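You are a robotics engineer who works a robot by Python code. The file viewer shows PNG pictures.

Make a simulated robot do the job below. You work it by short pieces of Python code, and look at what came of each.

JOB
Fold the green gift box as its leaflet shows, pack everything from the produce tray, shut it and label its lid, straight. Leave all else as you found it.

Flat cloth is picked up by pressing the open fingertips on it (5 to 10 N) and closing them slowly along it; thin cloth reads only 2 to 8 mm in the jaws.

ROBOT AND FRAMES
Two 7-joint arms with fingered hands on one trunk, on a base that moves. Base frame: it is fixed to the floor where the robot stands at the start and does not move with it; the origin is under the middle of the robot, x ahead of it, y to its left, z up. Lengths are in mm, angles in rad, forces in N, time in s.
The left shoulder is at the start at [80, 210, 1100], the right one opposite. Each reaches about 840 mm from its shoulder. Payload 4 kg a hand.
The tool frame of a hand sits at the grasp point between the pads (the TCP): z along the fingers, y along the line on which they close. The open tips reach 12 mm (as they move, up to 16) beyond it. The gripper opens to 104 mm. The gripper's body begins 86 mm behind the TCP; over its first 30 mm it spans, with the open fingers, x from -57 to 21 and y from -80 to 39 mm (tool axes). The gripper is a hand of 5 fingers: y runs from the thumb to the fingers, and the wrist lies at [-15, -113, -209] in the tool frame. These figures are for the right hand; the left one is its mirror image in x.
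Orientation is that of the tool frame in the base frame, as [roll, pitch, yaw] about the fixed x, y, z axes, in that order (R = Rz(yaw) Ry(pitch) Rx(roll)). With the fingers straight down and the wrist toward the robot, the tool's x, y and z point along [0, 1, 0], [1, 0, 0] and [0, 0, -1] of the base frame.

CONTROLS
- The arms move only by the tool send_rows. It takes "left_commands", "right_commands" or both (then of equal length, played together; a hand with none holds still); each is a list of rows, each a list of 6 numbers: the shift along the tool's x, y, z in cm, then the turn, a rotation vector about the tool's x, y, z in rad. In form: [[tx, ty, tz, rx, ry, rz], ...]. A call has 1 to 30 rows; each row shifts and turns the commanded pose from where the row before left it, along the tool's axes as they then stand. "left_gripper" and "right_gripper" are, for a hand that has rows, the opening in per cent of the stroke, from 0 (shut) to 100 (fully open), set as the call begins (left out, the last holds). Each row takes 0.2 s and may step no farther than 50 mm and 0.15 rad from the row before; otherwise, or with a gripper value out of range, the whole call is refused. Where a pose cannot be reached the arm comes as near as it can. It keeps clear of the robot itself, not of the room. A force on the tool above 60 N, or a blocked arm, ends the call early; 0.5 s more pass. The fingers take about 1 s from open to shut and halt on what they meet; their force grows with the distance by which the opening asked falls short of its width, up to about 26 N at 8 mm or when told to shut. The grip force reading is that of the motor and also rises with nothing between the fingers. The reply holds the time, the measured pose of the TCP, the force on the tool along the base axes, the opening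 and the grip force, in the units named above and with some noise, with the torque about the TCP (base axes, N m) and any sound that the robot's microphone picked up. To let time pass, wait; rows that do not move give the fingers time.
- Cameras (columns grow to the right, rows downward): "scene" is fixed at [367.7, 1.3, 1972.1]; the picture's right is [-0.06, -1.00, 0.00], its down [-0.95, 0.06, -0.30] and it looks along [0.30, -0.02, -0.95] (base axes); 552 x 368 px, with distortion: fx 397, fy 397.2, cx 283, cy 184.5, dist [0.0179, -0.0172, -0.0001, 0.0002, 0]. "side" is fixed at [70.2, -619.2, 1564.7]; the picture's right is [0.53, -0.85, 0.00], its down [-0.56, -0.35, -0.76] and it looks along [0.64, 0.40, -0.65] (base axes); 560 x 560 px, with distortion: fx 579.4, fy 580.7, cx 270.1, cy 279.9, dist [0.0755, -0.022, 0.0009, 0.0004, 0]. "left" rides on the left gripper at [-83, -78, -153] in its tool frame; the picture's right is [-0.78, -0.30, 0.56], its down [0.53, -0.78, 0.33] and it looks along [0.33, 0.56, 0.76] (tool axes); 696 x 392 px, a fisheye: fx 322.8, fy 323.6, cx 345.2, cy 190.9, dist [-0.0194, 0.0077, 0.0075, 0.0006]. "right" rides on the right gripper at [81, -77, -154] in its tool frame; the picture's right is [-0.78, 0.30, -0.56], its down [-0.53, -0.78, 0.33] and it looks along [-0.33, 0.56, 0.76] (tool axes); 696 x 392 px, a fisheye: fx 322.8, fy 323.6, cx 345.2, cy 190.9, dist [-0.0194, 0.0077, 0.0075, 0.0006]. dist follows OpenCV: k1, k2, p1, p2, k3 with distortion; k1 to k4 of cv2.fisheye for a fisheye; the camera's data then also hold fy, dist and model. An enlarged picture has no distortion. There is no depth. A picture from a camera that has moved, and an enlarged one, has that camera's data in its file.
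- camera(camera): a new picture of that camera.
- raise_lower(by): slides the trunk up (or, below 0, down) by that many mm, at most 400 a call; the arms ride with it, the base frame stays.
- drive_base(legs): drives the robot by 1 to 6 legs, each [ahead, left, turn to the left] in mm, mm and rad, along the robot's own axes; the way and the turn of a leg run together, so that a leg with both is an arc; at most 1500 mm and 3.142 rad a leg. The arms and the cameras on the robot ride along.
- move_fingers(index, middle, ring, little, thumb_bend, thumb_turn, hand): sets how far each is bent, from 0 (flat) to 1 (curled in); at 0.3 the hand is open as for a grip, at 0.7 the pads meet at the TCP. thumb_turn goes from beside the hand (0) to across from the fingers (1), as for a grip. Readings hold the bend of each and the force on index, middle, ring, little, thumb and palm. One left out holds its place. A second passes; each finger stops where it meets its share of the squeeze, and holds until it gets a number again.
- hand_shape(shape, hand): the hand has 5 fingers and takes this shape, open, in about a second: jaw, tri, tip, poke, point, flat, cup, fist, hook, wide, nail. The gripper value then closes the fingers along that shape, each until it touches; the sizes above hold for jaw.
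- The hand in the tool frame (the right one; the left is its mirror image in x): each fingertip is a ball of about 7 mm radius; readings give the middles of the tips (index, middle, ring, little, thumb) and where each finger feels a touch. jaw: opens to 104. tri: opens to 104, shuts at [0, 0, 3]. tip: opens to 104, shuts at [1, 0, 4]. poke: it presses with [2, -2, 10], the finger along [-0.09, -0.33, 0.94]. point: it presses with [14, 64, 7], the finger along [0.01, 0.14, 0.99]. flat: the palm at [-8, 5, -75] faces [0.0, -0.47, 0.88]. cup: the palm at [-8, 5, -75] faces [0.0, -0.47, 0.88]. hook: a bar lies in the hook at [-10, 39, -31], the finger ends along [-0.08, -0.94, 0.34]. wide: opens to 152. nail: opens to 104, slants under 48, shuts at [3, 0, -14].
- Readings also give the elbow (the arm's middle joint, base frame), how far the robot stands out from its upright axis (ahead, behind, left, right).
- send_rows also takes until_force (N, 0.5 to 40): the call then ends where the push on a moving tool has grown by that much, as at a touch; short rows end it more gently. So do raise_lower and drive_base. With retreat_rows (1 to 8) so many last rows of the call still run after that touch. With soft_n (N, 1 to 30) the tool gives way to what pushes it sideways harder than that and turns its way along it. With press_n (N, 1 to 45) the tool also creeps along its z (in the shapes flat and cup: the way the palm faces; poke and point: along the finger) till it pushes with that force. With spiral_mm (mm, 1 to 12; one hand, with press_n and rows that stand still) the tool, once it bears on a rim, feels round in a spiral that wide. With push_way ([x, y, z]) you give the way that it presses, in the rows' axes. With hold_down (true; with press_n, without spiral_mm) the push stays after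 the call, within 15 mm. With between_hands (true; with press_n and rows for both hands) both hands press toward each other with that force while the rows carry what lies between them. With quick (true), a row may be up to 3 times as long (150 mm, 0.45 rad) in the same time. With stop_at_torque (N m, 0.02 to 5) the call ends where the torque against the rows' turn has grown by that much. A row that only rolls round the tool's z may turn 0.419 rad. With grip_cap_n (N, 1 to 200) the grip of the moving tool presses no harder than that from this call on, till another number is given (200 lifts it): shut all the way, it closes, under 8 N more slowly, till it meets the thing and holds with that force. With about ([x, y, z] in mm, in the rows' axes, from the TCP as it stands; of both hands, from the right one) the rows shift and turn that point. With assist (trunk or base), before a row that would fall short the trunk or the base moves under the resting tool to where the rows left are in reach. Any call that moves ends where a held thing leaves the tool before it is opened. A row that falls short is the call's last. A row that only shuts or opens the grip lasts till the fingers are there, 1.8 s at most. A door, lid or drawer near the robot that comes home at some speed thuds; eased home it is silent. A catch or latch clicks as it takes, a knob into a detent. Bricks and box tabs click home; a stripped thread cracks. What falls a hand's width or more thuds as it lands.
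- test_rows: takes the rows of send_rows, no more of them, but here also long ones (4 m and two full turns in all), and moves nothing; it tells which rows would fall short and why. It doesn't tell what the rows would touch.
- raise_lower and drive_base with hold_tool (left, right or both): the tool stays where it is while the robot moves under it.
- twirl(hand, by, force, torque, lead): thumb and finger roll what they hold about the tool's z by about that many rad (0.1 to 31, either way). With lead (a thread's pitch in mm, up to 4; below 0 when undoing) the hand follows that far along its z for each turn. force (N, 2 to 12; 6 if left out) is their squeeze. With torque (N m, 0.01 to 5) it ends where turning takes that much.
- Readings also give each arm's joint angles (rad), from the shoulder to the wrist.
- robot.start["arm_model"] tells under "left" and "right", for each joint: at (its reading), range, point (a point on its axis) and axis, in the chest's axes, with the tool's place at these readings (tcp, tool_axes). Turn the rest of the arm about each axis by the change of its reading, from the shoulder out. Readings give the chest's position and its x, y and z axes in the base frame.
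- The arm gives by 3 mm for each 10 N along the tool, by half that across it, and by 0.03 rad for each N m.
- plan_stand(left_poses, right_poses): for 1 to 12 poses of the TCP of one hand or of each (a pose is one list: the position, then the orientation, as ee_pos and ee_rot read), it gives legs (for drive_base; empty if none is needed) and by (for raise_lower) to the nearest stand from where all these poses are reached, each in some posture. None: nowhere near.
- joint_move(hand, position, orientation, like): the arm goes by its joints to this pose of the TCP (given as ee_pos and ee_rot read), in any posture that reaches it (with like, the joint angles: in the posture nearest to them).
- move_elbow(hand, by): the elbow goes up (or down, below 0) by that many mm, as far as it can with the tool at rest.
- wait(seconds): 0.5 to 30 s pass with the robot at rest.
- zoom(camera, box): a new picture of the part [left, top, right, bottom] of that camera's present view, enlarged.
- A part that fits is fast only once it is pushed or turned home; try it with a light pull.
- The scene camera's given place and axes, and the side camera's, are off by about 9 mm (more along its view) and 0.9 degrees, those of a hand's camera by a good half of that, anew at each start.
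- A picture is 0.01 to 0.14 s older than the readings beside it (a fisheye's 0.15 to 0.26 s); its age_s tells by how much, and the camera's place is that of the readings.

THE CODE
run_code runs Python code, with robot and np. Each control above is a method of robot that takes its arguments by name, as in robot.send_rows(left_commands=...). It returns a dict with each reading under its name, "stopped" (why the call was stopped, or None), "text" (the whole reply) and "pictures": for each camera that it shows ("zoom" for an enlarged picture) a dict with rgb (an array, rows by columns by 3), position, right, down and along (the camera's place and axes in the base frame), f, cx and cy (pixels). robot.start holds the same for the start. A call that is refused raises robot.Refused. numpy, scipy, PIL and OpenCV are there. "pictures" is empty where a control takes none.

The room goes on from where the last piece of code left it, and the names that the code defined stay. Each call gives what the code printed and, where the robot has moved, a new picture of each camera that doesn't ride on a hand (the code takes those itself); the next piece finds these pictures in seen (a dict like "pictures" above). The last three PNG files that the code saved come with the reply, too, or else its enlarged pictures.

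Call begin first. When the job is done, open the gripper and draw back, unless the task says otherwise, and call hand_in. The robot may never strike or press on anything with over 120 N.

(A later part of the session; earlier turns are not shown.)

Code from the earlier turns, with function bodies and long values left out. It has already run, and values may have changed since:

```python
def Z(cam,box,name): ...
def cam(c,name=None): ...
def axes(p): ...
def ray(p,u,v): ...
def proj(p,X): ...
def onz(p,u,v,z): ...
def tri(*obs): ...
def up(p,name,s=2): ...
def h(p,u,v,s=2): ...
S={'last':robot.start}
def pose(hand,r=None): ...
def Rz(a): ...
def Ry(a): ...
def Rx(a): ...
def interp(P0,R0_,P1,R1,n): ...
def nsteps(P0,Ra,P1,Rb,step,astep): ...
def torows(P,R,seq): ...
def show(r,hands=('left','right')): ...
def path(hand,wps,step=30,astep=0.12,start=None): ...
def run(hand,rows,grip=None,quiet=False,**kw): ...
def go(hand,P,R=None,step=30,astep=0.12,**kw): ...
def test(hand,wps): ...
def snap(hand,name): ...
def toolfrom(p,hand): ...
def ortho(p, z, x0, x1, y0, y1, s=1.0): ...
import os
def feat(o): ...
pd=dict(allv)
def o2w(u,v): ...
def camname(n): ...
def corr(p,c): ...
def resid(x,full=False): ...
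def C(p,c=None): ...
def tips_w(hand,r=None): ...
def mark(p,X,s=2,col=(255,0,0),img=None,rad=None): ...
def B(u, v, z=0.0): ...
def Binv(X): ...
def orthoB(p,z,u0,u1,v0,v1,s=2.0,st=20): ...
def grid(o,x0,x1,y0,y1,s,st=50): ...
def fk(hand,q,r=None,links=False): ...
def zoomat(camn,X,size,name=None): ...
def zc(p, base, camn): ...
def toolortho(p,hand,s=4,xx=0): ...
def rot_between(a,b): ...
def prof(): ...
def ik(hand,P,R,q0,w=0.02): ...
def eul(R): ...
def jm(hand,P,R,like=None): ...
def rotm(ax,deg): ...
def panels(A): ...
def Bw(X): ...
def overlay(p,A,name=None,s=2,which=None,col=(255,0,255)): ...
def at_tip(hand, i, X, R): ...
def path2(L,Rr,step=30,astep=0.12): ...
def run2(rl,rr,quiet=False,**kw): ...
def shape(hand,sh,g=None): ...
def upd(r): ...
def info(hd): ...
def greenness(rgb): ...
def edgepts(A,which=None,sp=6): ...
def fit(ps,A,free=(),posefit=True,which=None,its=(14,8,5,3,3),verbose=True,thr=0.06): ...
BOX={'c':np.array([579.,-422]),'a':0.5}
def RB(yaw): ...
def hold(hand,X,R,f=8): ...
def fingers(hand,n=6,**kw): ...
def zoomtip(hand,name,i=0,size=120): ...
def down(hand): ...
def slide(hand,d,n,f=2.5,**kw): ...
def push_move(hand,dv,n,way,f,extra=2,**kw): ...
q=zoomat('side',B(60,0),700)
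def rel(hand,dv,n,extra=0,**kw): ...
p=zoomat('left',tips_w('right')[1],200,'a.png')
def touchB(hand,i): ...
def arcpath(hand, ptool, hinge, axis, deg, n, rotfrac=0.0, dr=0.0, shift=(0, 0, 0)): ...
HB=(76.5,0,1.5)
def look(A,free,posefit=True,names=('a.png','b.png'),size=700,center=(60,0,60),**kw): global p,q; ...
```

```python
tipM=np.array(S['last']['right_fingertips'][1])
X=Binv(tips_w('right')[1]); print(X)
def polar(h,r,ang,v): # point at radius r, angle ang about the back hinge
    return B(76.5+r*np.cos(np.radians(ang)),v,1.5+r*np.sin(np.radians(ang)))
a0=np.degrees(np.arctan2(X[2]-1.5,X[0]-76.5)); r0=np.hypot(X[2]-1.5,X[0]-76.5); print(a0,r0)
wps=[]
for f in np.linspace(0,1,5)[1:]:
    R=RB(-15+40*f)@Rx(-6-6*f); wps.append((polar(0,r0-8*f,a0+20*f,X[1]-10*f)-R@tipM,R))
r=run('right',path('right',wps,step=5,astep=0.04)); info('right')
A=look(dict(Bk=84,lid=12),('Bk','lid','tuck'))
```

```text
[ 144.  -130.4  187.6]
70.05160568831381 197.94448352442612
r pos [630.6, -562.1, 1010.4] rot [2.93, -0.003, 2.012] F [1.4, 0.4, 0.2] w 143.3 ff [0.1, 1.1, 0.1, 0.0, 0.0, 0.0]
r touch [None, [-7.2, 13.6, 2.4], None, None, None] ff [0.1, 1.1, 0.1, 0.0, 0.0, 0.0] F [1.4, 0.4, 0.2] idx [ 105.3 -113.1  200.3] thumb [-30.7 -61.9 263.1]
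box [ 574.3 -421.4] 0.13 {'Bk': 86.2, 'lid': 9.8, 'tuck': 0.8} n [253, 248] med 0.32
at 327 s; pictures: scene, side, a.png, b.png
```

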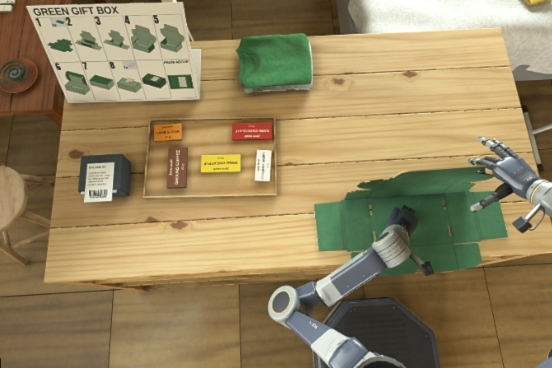

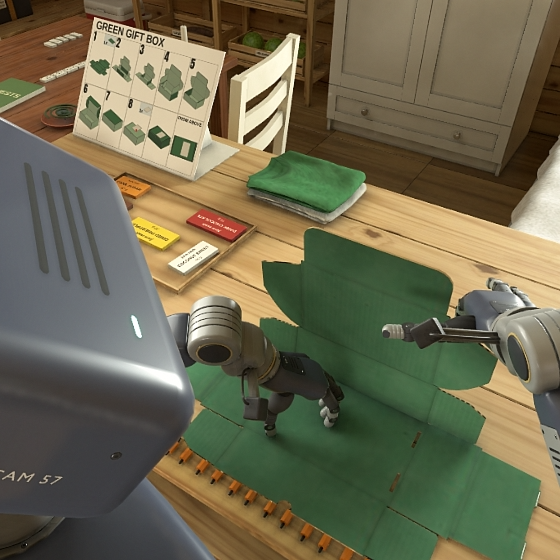

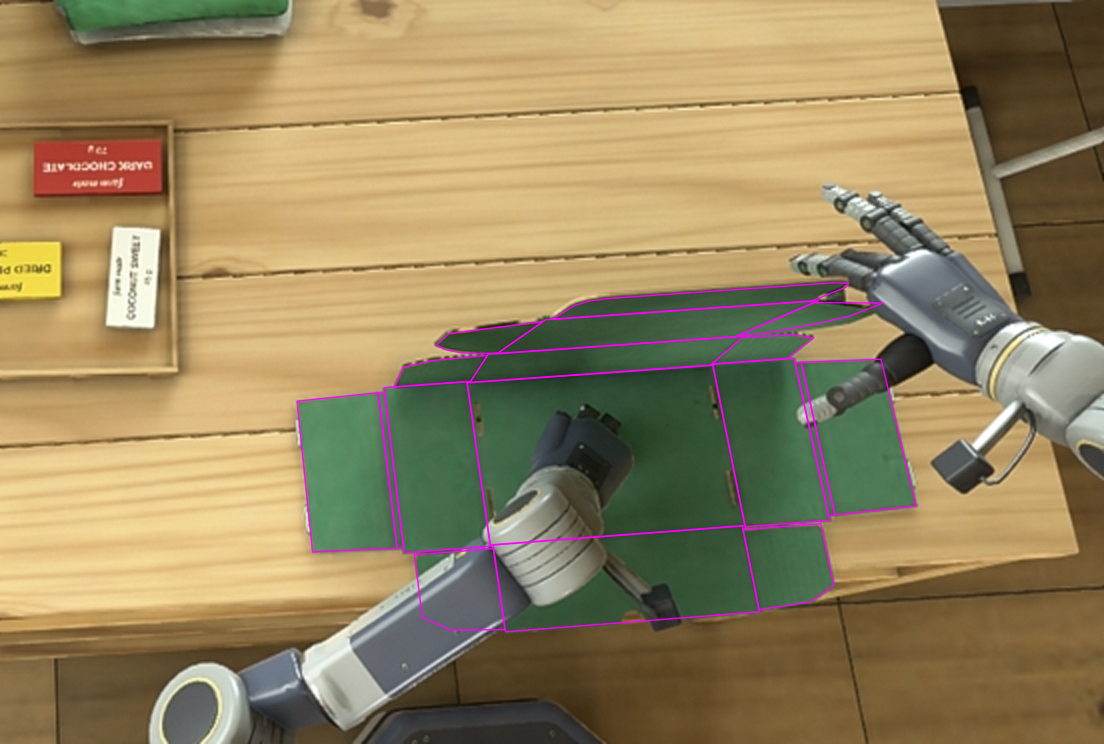

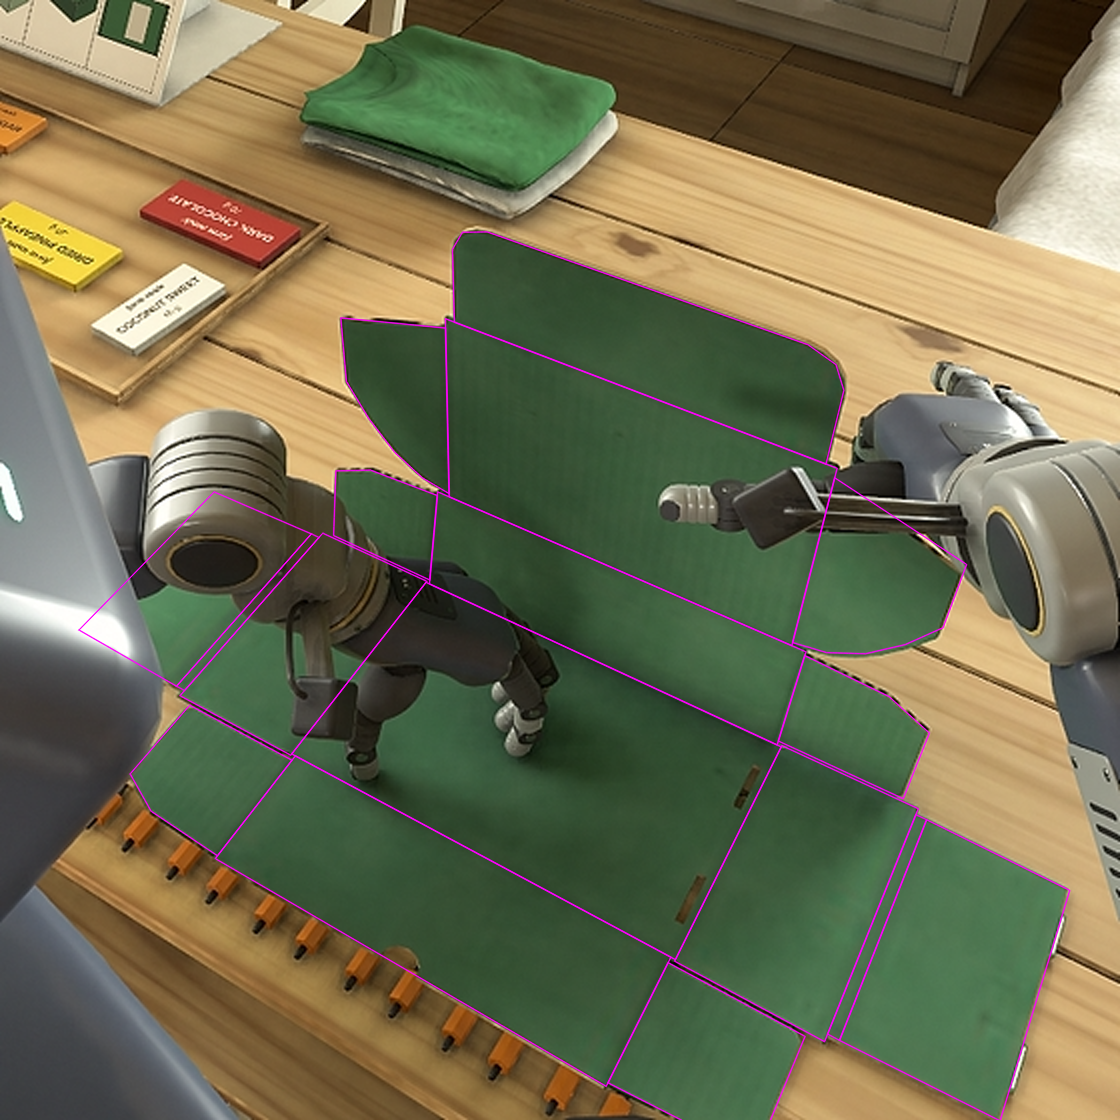

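```python
Rr=RB(25)@Rx(-12)
def backarc(a_from,a_to,r=189,v=-140,R=None):
    R=Rr if R is None else R
    n=max(1,int(abs(a_to-a_from)/3))
    return run('right',path('right',[(polar(0,r,a,v)-R@tipM,R) for a in np.linspace(a_from,a_to,n+1)[1:]],step=6,astep=0.04),quiet=True)
backarc(90,108); info('right')
A=look(dict(Bk=104,lid=10),('Bk','lid','tuck'),posefit=False,names=('c.png','c.png'))
backarc(108,72); info('right')
upd(robot.wait(seconds=2))
A=look(dict(Bk=85,lid=0),('Bk','lid','tuck'))
```

```text
r touch [None, [-6.7, 11.7, 4.9], None, None, None] ff [0.0, 1.0, 0.0, 0.0, 0.0, 0.1] F [1.3, 0.0, -0.1] idx [  45.4 -111.7  190.7] thumb [-90.6 -60.5 253.5]
box [ 574.3 -421.4] 0.13 {'Bk': 103.3, 'lid': 11.6, 'tuck': -0.7} n [448, 192] med 0.36
r touch None ff [0.1, 0.1, 0.0, 0.1, 0.1, 0.0] F [-0.1, -0.6, -0.6] idx [ 165.3 -113.6  188.4] thumb [ 29.7 -60.8 250.7]
box [ 574.4 -421.3] 0.14 {'Bk': 73.8, 'lid': 1.0, 'tuck': 43.8} n [232, 213] med 0.29
at 337 s; pictures: scene, side, c.png, a.png, b.png
```

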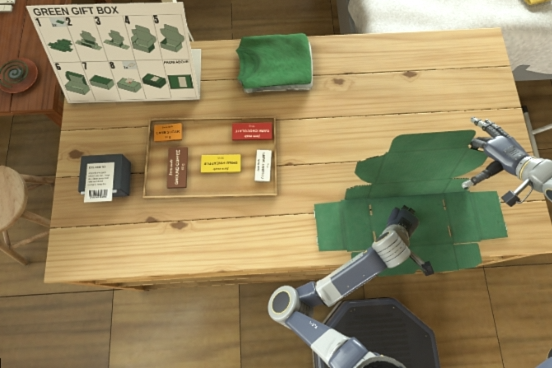

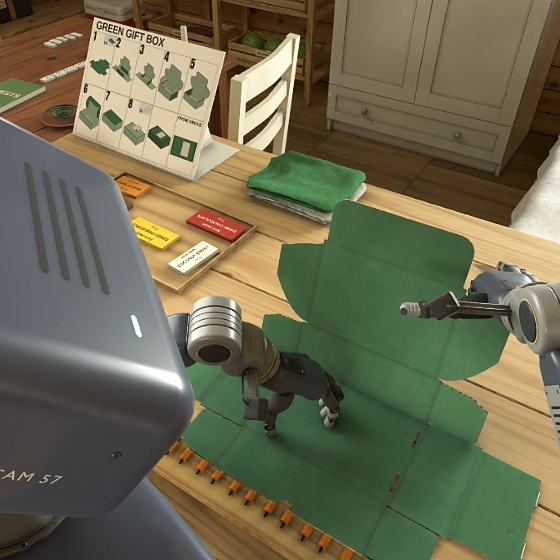

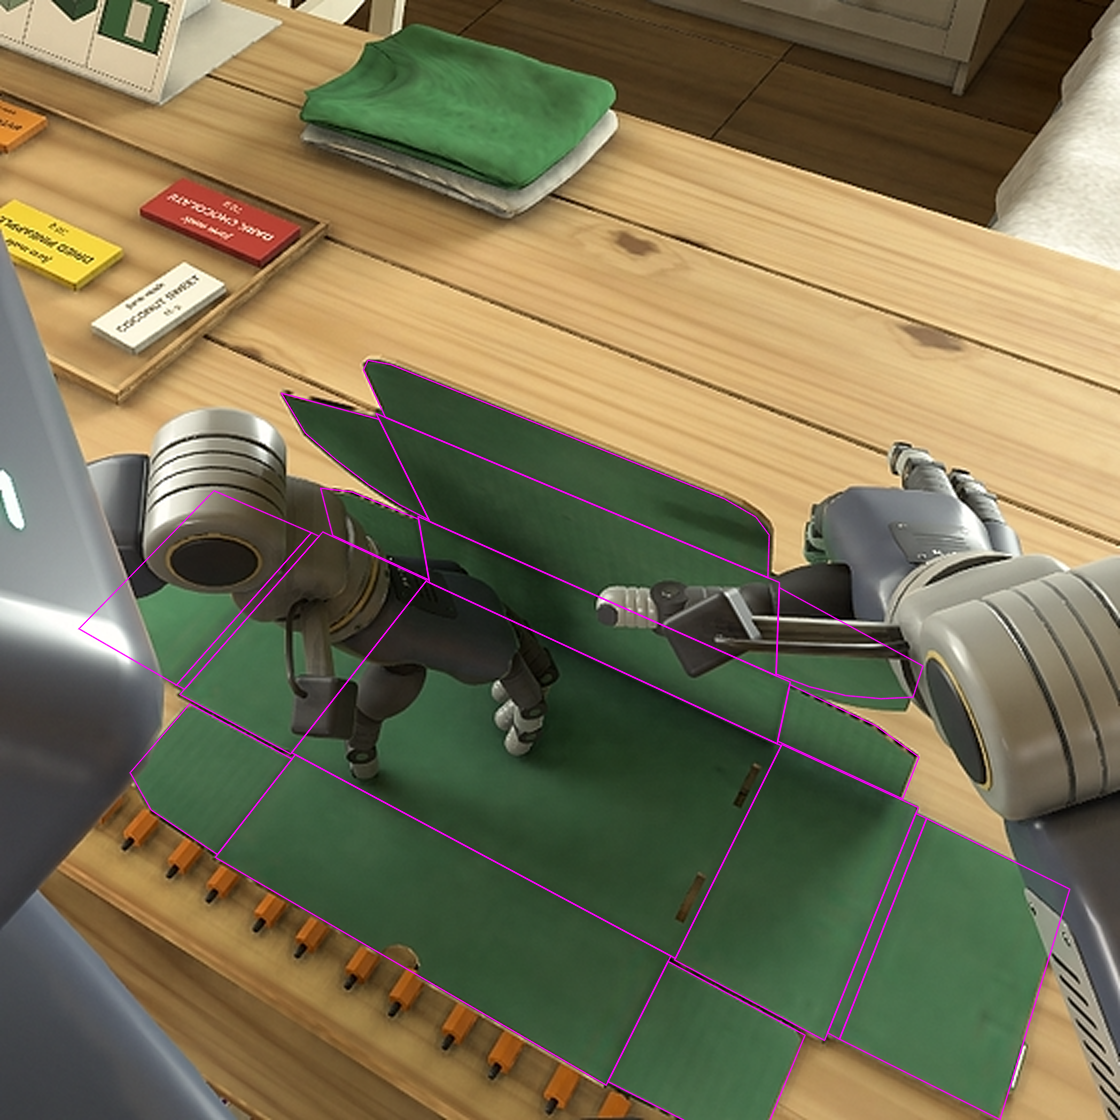

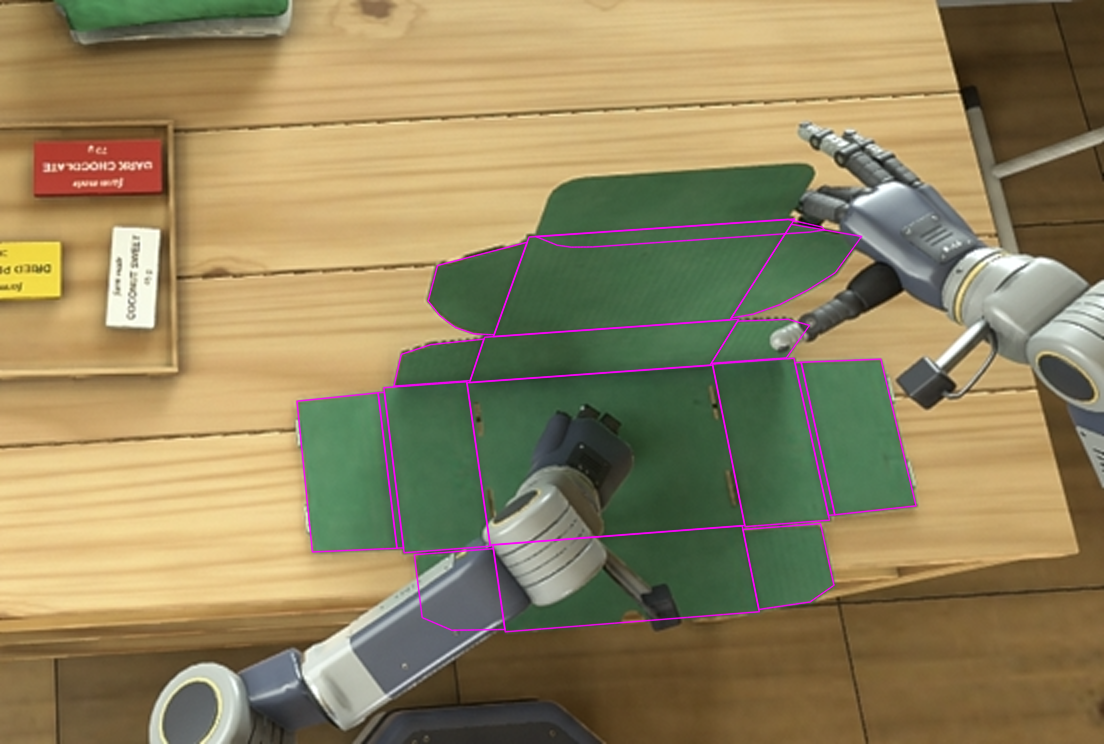

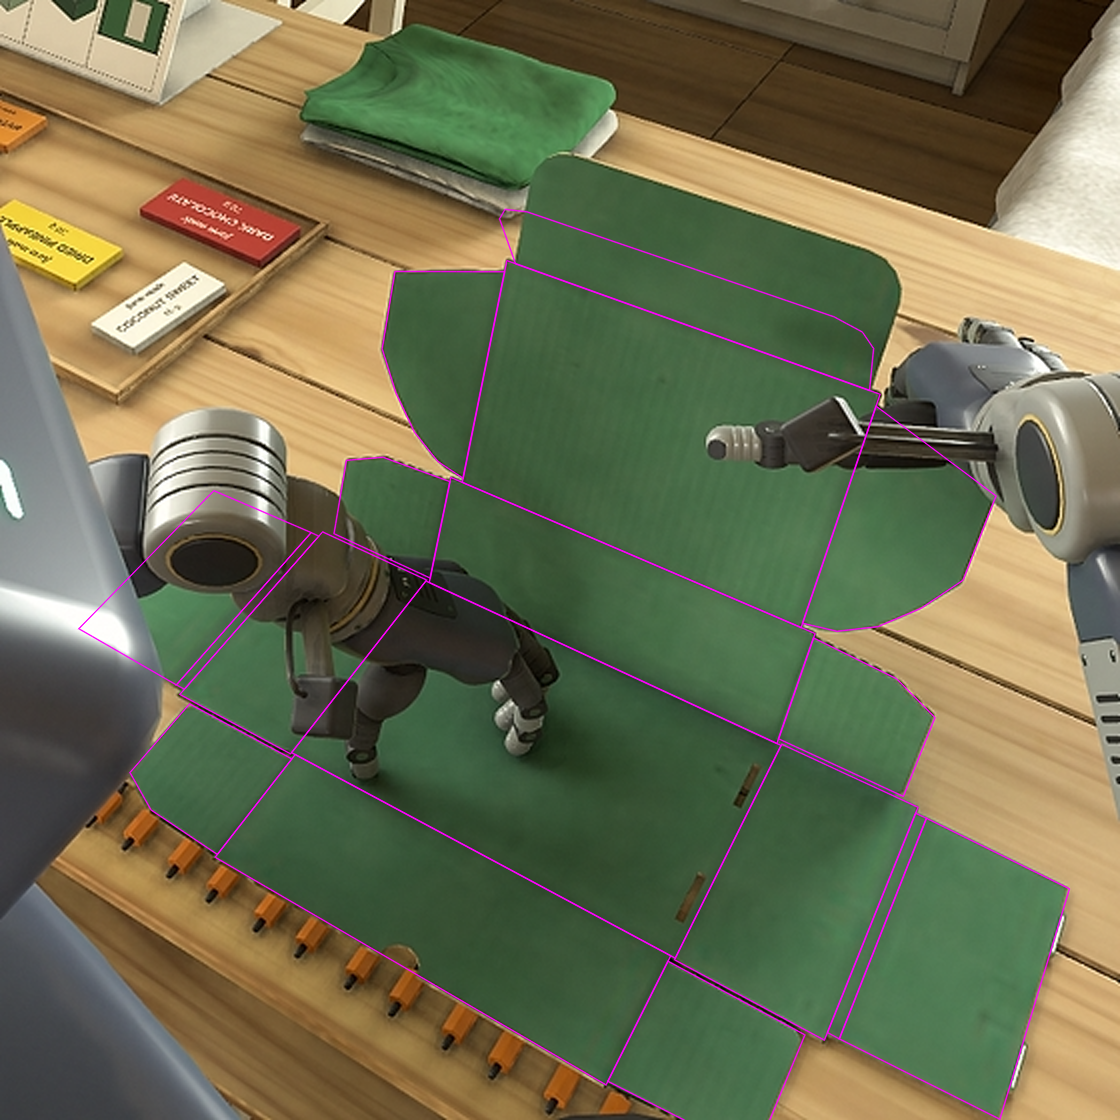

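```python
backarc(72,62); info('right')
upd(robot.wait(seconds=1))
A=look(dict(Bk=73,lid=0),('Bk','lid'))
upd(robot.wait(seconds=5))
A=look(A,('Bk','lid'),names=('a.png','a.png'))
os.remove('b.png')
```

```text
r touch None ff [0.1, 0.0, 0.0, 0.0, 0.0, 0.1] F [-0.5, -0.5, -0.5] idx [ 193.  -110.3  174. ] thumb [ 59.9 -58.4 240. ]
box [ 574.2 -421.1] 0.17 {'Bk': 65.1, 'lid': 0.7} n [277, 251] med 0.31
box [ 574.3 -421.1] 0.17 {'Bk': 65.1, 'lid': 0.7} n [277, 251] med 0.3
at 344 s; pictures: scene, side, a.png
```

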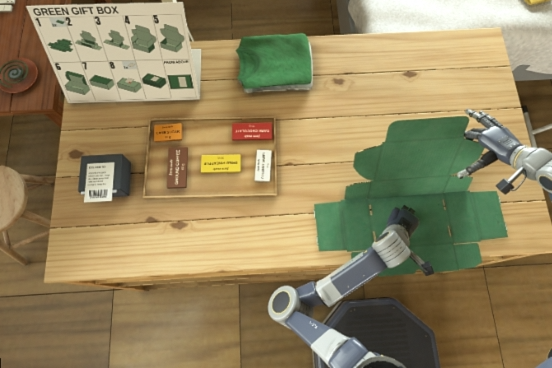

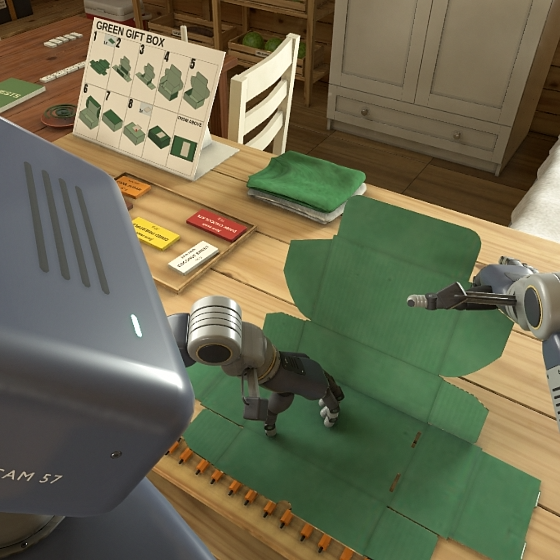

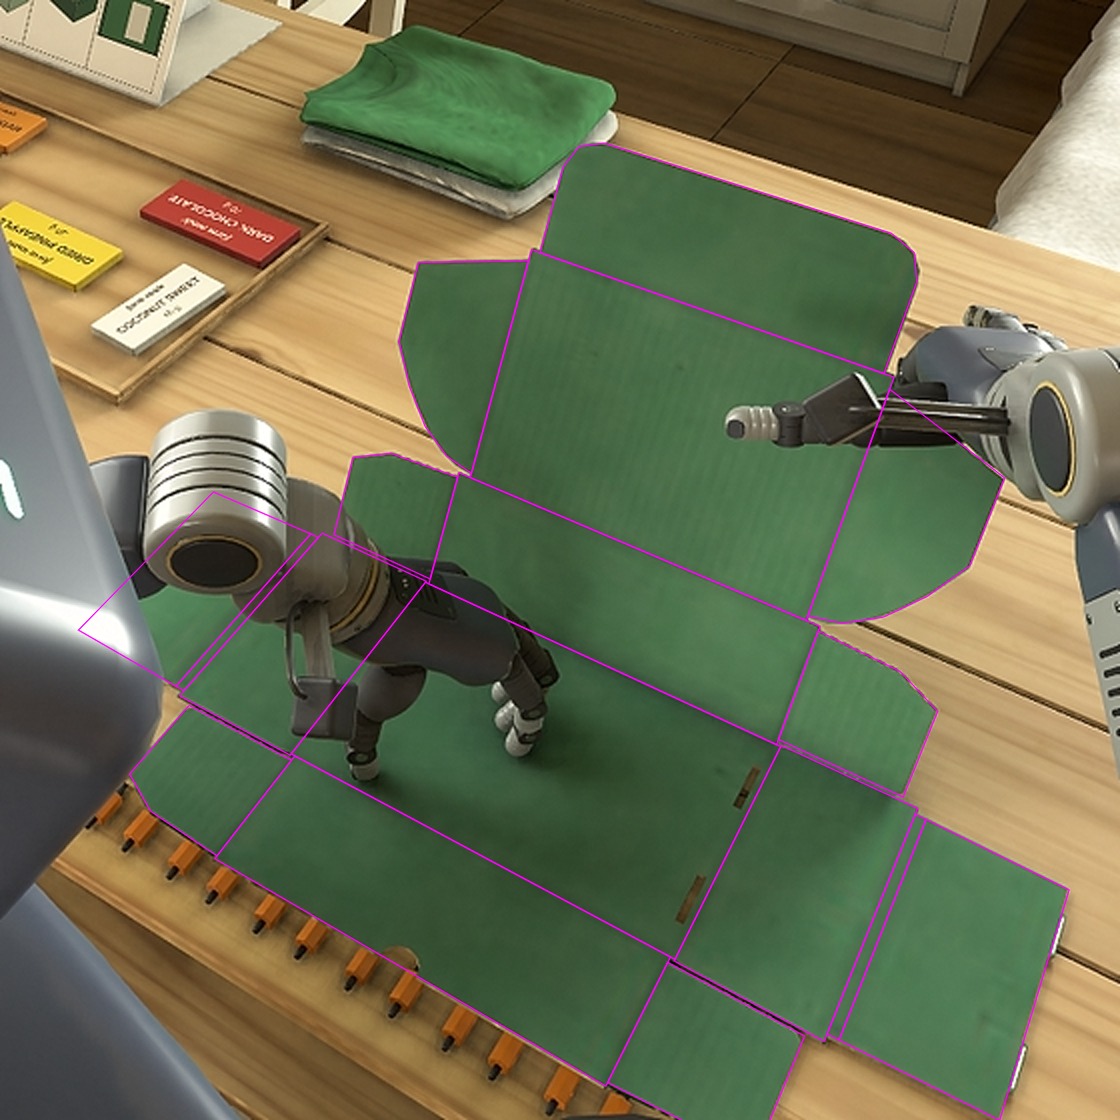

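```python
backarc(62,52); info('right')
upd(robot.wait(seconds=1))
A=look(dict(Bk=62,lid=0),('Bk','lid'),names=('a.png','a.png'))
```

```text
r touch None ff [0.1, 0.0, 0.0, 0.0, 0.0, 0.0] F [-0.9, 1.2, -0.1] idx [ 218.7 -113.8  158.7] thumb [ 85.1 -61.2 223.2]
box [ 574.3 -421.1] 0.16 {'Bk': 65.1, 'lid': 0.8} n [278, 258] med 0.3
at 347 s; pictures: scene, side, a.png
```

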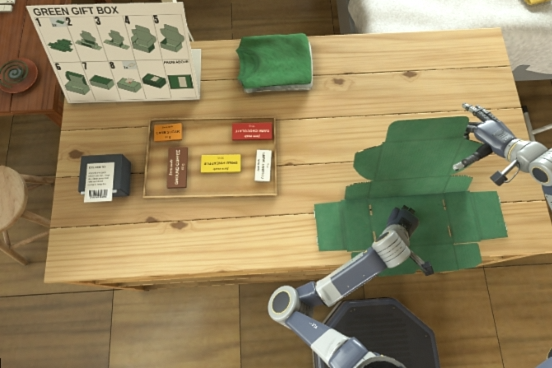

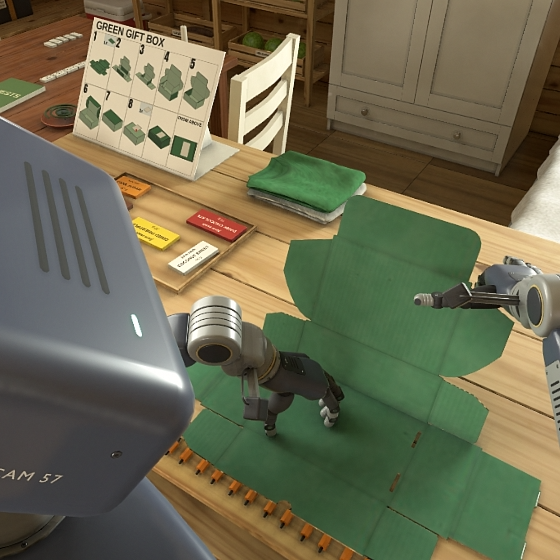

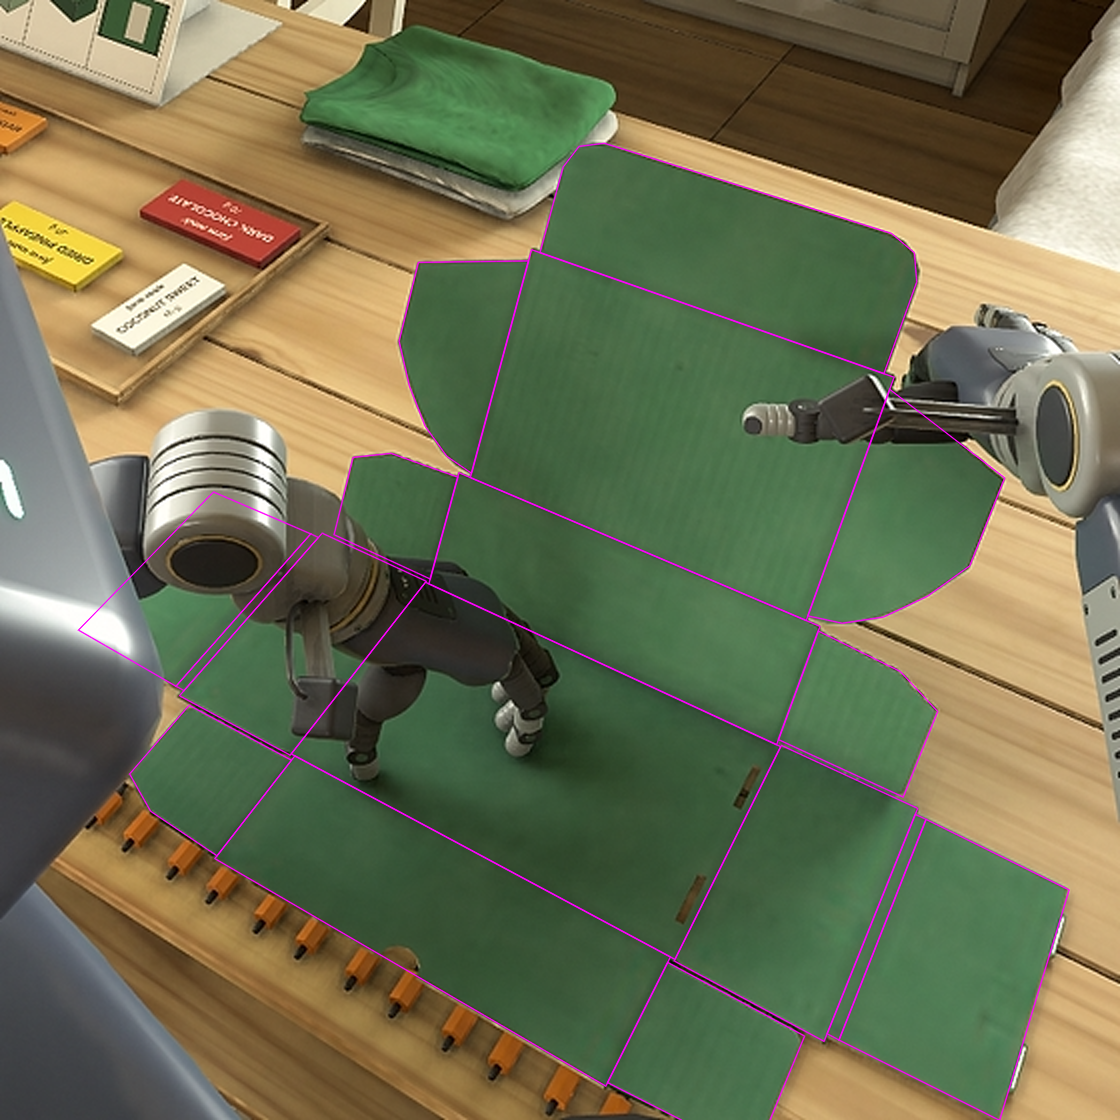

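```python
MCP=np.array([[13,30,-80],[-8,35,-80],[-27,31,-81],[-45,20,-86.]]); LL=np.array([[46,26,18],[49,28,19],[45,26,18],[39,21,17.]])
def chain(m,L,tip):
    d=np.array([tip[1]-m[1],tip[2]-m[2]]); D=np.linalg.norm(d)
    ps=np.radians(np.linspace(0,115,60)); 
    e=L[0]+L[1]*np.exp(1j*ps)+L[2]*np.exp(1j*1.8*ps); k=np.argmin(np.abs(np.abs(e)-D))
    a=np.arctan2(d[1],d[0])-np.angle(e[k]); z1=L[0]*np.exp(1j*a); z2=z1+L[1]*np.exp(1j*(a+ps[k]))
    return [m,np.array([m[0]+(tip[0]-m[0])*.5,m[1]+z1.real,m[2]+z1.imag]),np.array([m[0]+(tip[0]-m[0])*.8,m[1]+z2.real,m[2]+z2.imag]),np.array(tip,float)]
def handsph(hand,tips):
    tips=np.array(tips,float).copy(); 
    if hand=='left': tips[:,0]*=-1
    out=[]
    def cap(n,a,b,ra,rb,k=5):
        for t in np.linspace(0,1,k): out.append((n,np.array(a)*(1-t)+np.array(b)*t,ra*(1-t)+rb*t))
    for i,n in enumerate(['index','middle','ring','little']):
        c=chain(MCP[i],LL[i],tips[i]); cap(n+'1',c[0],c[1],10,9); cap(n+'2',c[1],c[2],8.5,7.5,4); cap(n+'3',c[2],c[3],7.5,7,3)
    b=np.array([10,-20,-92.]); t=tips[4]; D=np.linalg.norm(t-b); u=(t-b)/D
    o=np.array([0.3,-1,0.1]); o=o-u*(o@u); o/=np.linalg.norm(o); hgt=np.sqrt(max(0,55**2-(D/2)**2))
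    m1=b+u*D*.42+o*hgt*.75; m2=b+u*D*.85+o*hgt*.62
    cap('thumb1',b,m1,16,13); cap('thumb2',m1,m2,11,9); cap('thumb3',m2,t,9,7.5,4)
    for x in (-44,-26,-8,10): cap('palm',[x,25,-84],[x*.8-3,-45,-115],13,20,6)
    cap('flange',[-15,-62,-132],[-15,-113,-209],36,42); cap('cam',[25,-80,-160],[81,-77,-154],10,12); cap('cam',[81,-80,-160],[81,-80,-160],24,24,1)
    N=[o[0] for o in out]; X=np.array([o[1] for o in out]); r=np.array([o[2] for o in out])
    if hand=='left': X[:,0]*=-1
    return N,X,r
def dpoly(X,poly):
    n=np.cross(poly[1]-poly[0],poly[2]-poly[1]); n/=np.linalg.norm(n); c=poly.mean(0)
    h=(X-c)@n; inside=np.ones(len(X),bool); de=np.full(len(X),1e9)
    for i in range(len(poly)):
        a,b=poly[i],poly[(i+1)%len(poly)]; e=b-a; m=np.cross(n,e); 
        if (c-a)@m<0: m=-m
        inside&=((X-a)@m>=0); t=np.clip((X-a)@e/(e@e),0,1); de=np.minimum(de,np.linalg.norm(X-a-t[:,None]*e,axis=1))
    return np.where(inside,np.abs(h),de)-1.25
def clear(hand,P,R,A,tips=None,lim=12,skip=(),arm=False):
    N,X,r=handsph(hand,S['last'][hand+'_fingertips'] if tips is None else tips); X=P+X@R.T; N=list(N)
    if arm:
        q,e,ea=ik(hand,P,R,np.array(S['last'][hand+'_joint angles'])); pts=fk(hand,q,links=True)[2]
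        X=np.vstack([X,np.linspace(pts[5],pts[3],8)]); r=np.r_[r,np.full(8,45.)]; N+=['forearm']*8
    Xb=Binv(X); res={}
    for n,poly in panels(A).items():
        if n in skip: continue
        dd=dpoly(Xb,poly)-r
        for i in np.where(dd<lim)[0]:
            k=N[i]+'-'+n; res[k]=min(res.get(k,99),round(float(dd[i])))
    for i in np.where((Xb[:,2]-r<lim)&(X[:,0]+r>455))[0]:
        k=N[i]+'-table'; res[k]=min(res.get(k,99),round(float(Xb[i,2]-r[i])))
    if arm and (e>1 or ea>0.02): res['IK']=round(e)
    return res
Rl=RB(-25)@Rx(0.3)
for ang in (90,120,135,145): print(ang,clear('left',B(-10,243,13),Rl,dict(Bk=ang,lid=13),skip=('iL','sL','rL'),lim=25,arm=True))
def Rover(a): return RB(np.interp(a,[90,130],[25,60]))@Rx(-12)
for a in (70,90,110,120,130,140,150):
    R=Rover(a); print(a,clear('right',polar(0,186,a,-142)-R@tipM,R,dict(Bk=a-5,lid=12),arm=True))
```

```text
90 {'index2-table': 18, 'index3-table': 2, 'middle2-table': 15, 'middle3-table': 3, 'ring2-table': 21, 'ring3-table': 5, 'little3-table': 20, 'thumb2-table': 18, 'thumb3-table': 2}
120 {'index1-eBL': 19, 'index2-eBL': 20, 'index2-table': 18, 'index3-table': 2, 'middle2-table': 15, 'middle3-table': 3, 'ring2-table': 21, 'ring3-table': 5, 'little3-table': 20, 'thumb2-table': 18, 'thumb3-table': 2}
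135 {'index1-eBL': 16, 'index2-eBL': 17, 'index3-eBL': 22, 'index2-table': 18, 'index3-table': 2, 'middle2-table': 15, 'middle3-table': 3, 'ring2-table': 21, 'ring3-table': 5, 'little3-table': 20, 'thumb2-table': 18, 'thumb3-table': 2}
145 {'index1-eBL': 20, 'index2-eBL': 17, 'index3-eBL': 19, 'index2-table': 18, 'index3-table': 2, 'middle2-table': 15, 'middle3-table': 3, 'ring2-table': 21, 'ring3-table': 5, 'little3-table': 20, 'thumb2-table': 18, 'thumb3-table': 2}
70 {'index1-lid': 6, 'index2-lid': 6, 'index1-tuck': 6, 'index2-tuck': 7, 'index1-wR': 11, 'index2-wR': 9, 'middle2-wR': 6, 'middle3-wR': -3}
90 {'index1-tuck': 11, 'middle2-wR': 11, 'middle3-wR': -3}
110 {'middle3-wR': -2}
120 {'index3-lid': 12, 'index3-wR': 12, 'middle3-wR': -2}
130 {'index3-lid': 7, 'index3-wR': 7, 'middle3-wR': -1}
140 {'index3-lid': 7, 'index3-wR': 7, 'middle3-wR': -1}
150 {'index3-lid': 6, 'index3-wR': 7, 'middle3-wR': -1}
at 347 s; pictures: none, as the robot has not moved
```

```python
P,R=pose('left'); go('left',P+[0,0,40],R,quiet=True)
go('left',B(-30,243,60),Rl,quiet=True)
hold('left',B(-10,240,2),Rl,f=12)
def backarc(a_from,a_to,r=186,v=-142):
    n=max(1,int(abs(a_to-a_from)/3))
    return run('right',path('right',[(polar(0,r,a,v)-Rover(a)@tipM,Rover(a)) for a in np.linspace(a_from,a_to,n+1)[1:]],step=8,astep=0.06),quiet=True)
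backarc(52,115); info('right')
backarc(115,133); info('right')
A=look(dict(Bk=127,lid=12),('Bk','lid'),names=('c.png','b.png'))
backarc(133,78); info('right')
upd(robot.wait(seconds=1))
A=look(dict(Bk=86,lid=0),('Bk','lid'),names=('a.png','a.png'))
```

```text
l touch [[-11.3, 46.5, 11.6], [7.6, 42.9, 10.5], None, None, [-3.5, -50.1, 10.8]] ff [1.2, 7.2, 0.0, 0.1, 4.0, 0.0] F [-0.7, -0.7, 12.2] idx [ 26.  217.6  10.7] thumb [-51.5 260.   11. ]
r touch [None, [-5.1, 14.1, 10.6], None, None, None] ff [0.1, 0.7, 0.0, 0.0, 0.1, 0.0] F [0.9, -0.3, 0.9] idx [  14.5 -106.3  176.1] thumb [-129.1 -107.9  240.6]
r touch [None, [-4.9, 14.1, 9.8], None, None, None] ff [0.0, 1.0, 0.1, 0.0, 0.0, 0.1] F [0.6, 0.6, 1.5] idx [ -46.5 -103.   143.3] thumb [-186.2 -136.4  207.9]
box [ 572.4 -421.1] -0.61 {'Bk': 127.5, 'lid': 11.4} n [252, 308] med 0.22
r touch None ff [0.1, 0.1, 0.0, 0.1, 0.0, 0.0] F [-0.1, 0.5, -0.3] idx [ 143.4 -115.5  190.4] thumb [  9.4 -64.2 255.3]
box [ 572.1 -421.3] -0.56 {'Bk': 97.3, 'lid': 1.3} n [220, 266] med 0.33
at 376 s; pictures: scene, side, c.png, b.png, a.png
```

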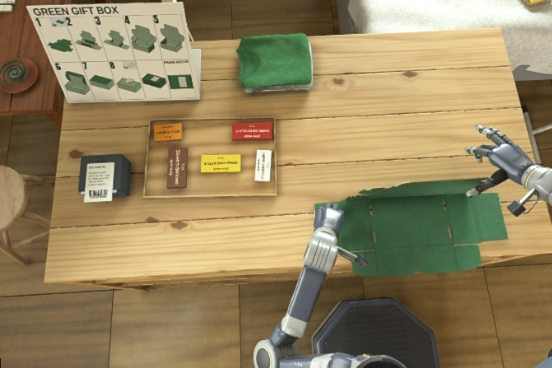

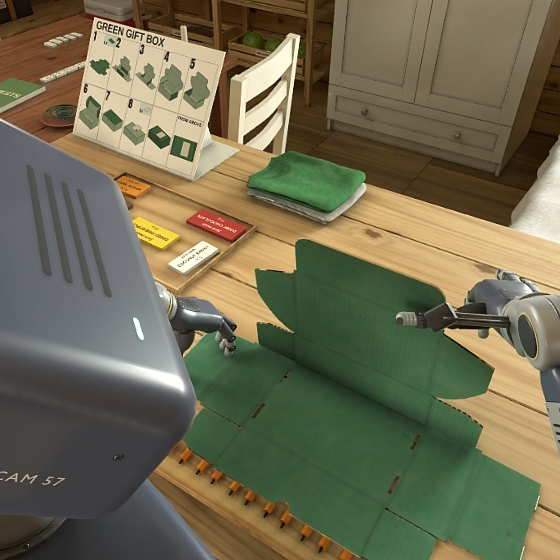

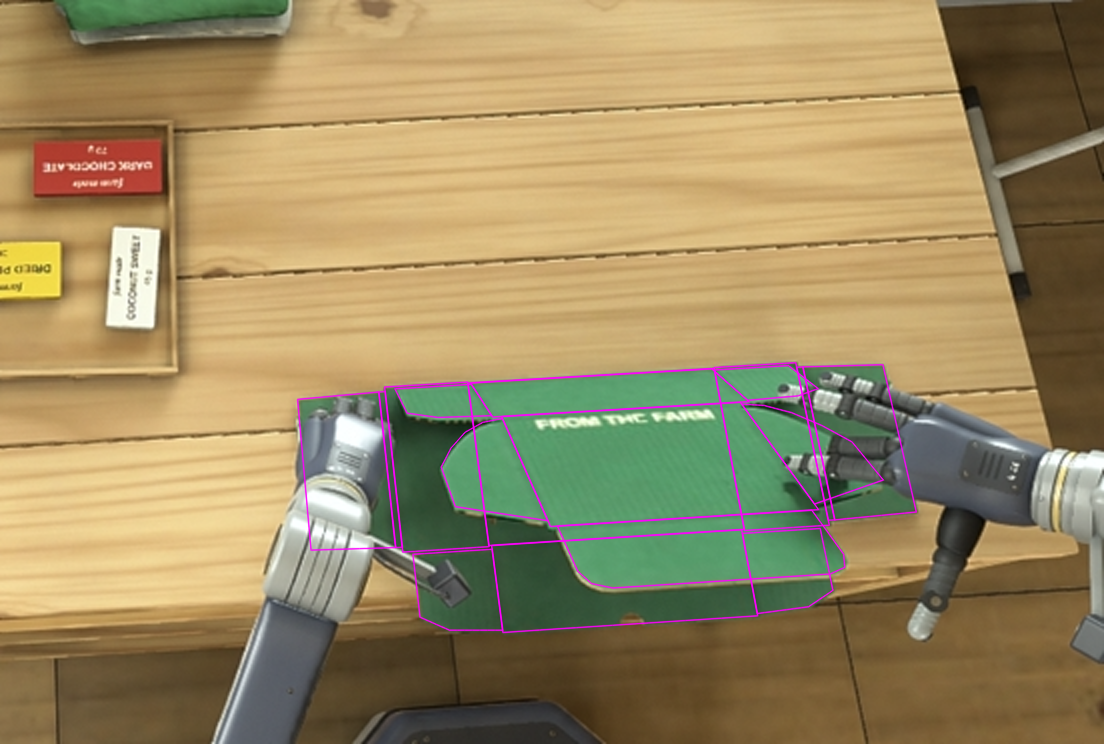

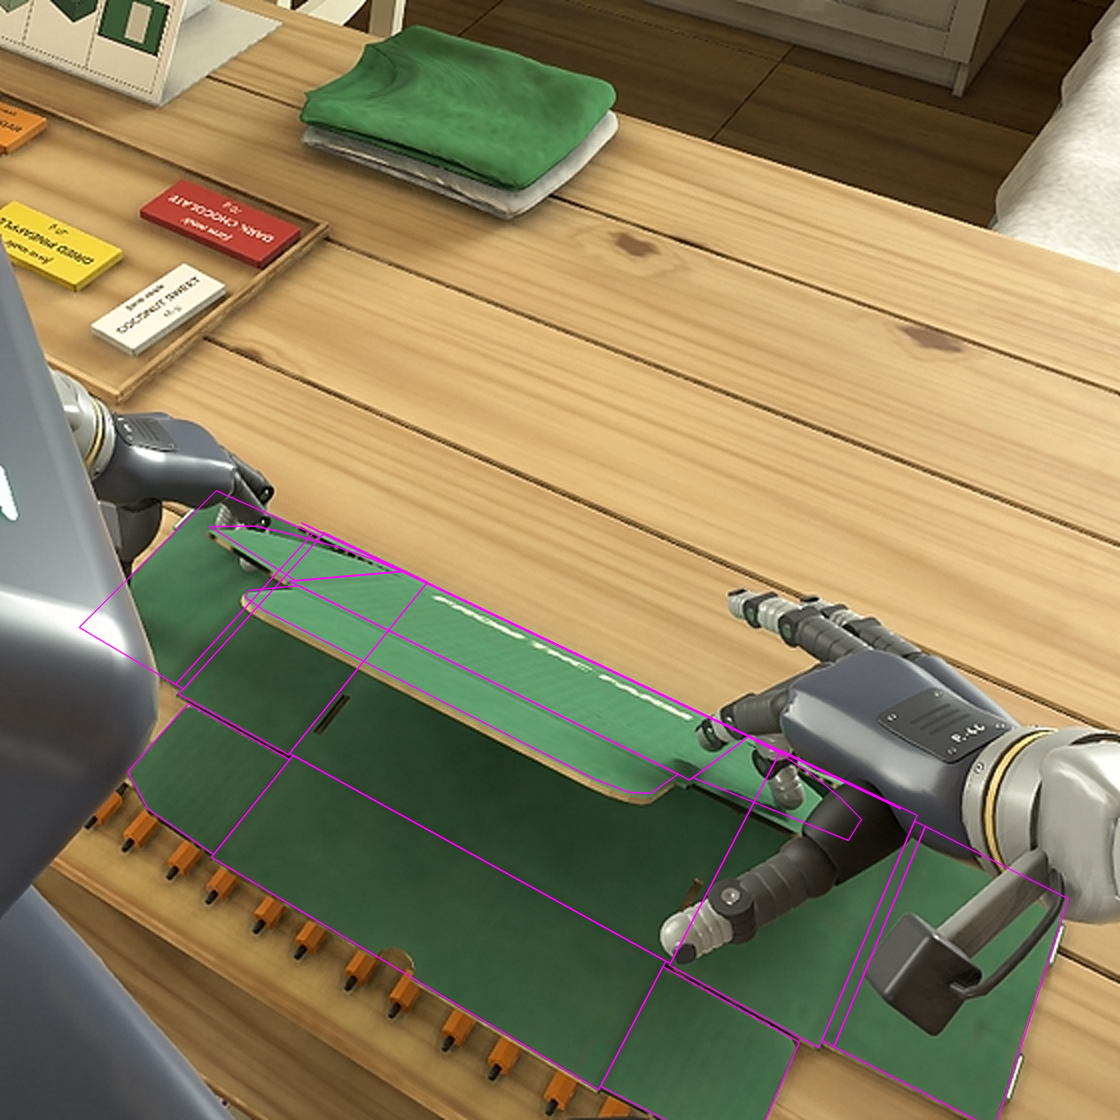

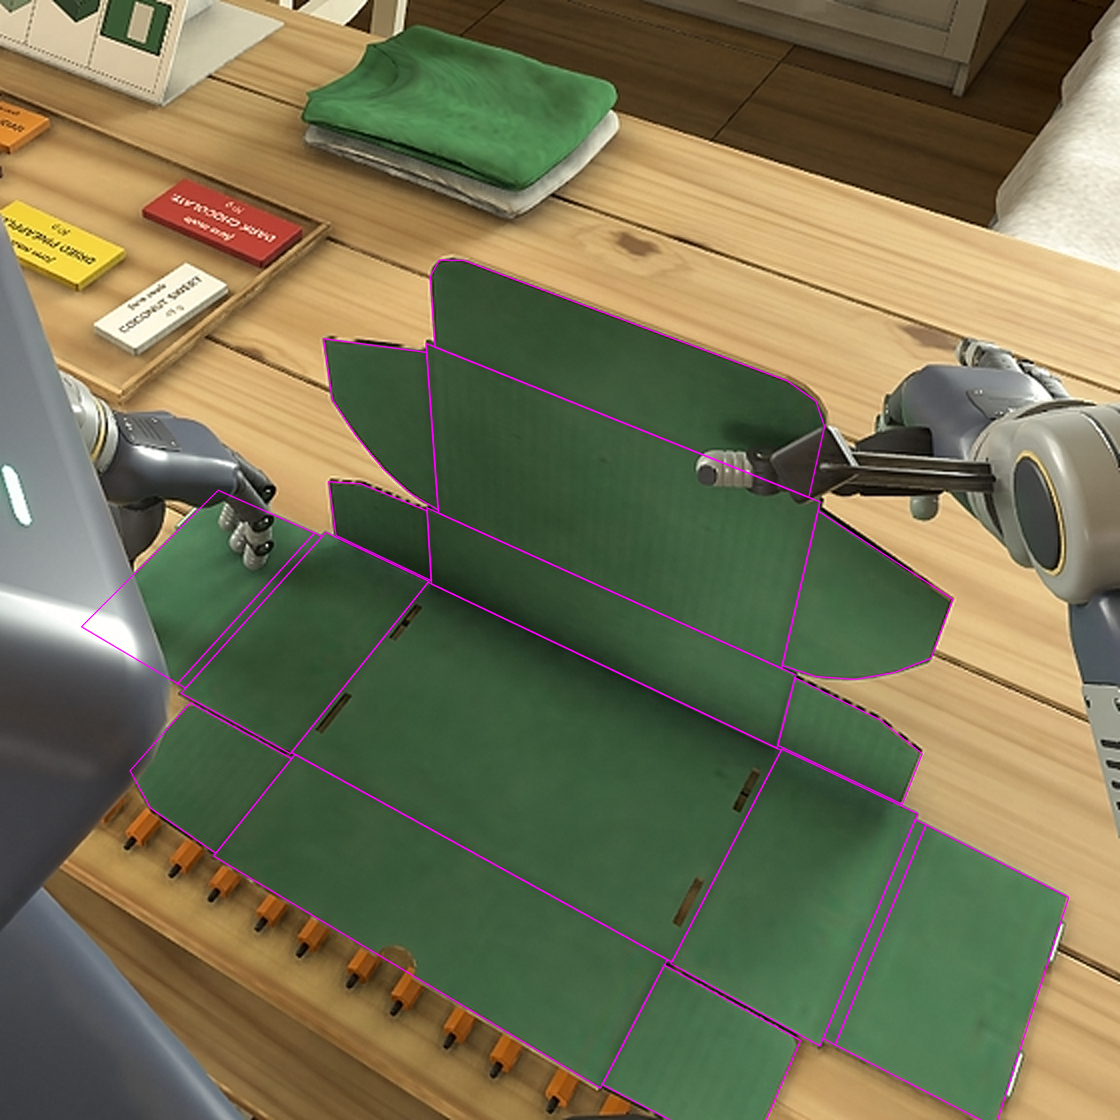

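```python
print('screwdrivers',tri((C(pd['r0']),80,102),(C(robot.start['pictures']['side'],'side'),155,437)))
P,R=pose('right')
go('right',P+[10,-90,40],R,quiet=True)
go('right',B(-60,-260,230),RB(35),quiet=True)
def pointer(hand):
    upd(robot.hand_shape(shape='point',hand=hand)); upd(robot.wait(seconds=2)); fingers(hand,index=0)
pointer('right')
tipI=np.array(S['last']['right_fingertips'][0])
Rr=RB(35)@Rx(-10)
def bpath(a,r=130,v=-50): return (polar(0,r,a,v)-Rr@tipI,Rr)
for a in (115,100,80,58): print(a,clear('right',*bpath(a),dict(Bk=min(97,a-3)),arm=True))
run('right',path('right',[bpath(115,v=-120),bpath(112)]),quiet=True)
run('right',path('right',[bpath(a) for a in np.linspace(112,58,15)],step=8),quiet=True); info('right')
A=look(dict(Bk=58,lid=-5),('Bk','lid'),names=('c.png','b.png'))
run('right',path('right',[bpath(a) for a in np.linspace(58,112,15)],step=8),quiet=True); info('right')
upd(robot.wait(seconds=1))
A=look(dict(Bk=88,lid=0),('Bk','lid'),names=('a.png','a.png'))
```

```text
screwdrivers (array([543.7, -44.7, 535.5]), [0.1, 0.1])
0 [[11.9, 96.4, -24.0], [-8.2, -6.6, -57.9], [-24.8, -10.0, -63.1], [-37.0, -9.2, -66.2], [18.5, 30.9, -26.6]] [0.0, 1.0, 1.0, 1.0, 0.99, 0.87]
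115 {}
100 {'index2-lid': 5, 'index3-lid': -1}
80 {'index2-lid': 10, 'index3-lid': -1}
58 {'index3-lid': -1}
r touch [[4.0, 97.6, -18.3], None, None, None, None] ff [0.5, 0.0, 0.0, 0.1, 0.1, 0.0] F [-1.2, 0.3, 0.4] idx [145.  -54.3 109.1] thumb [ 85.6 -80.5 101.5]
box [ 571.9 -421.1] -0.51 {'Bk': 54.9, 'lid': -1.7} n [247, 234] med 0.29
r touch None ff [0.0, 0.0, 0.1, 0.1, 0.0, 0.0] F [0.1, -0.4, -0.5] idx [ 30.9 -50.2 125.6] thumb [-27.3 -82.6 115. ]
box [ 572.  -421.3] -0.56 {'Bk': 65.2, 'lid': 28.5} n [151, 125] med 0.29
at 402 s; pictures: scene, side, c.png, b.png, a.png
```

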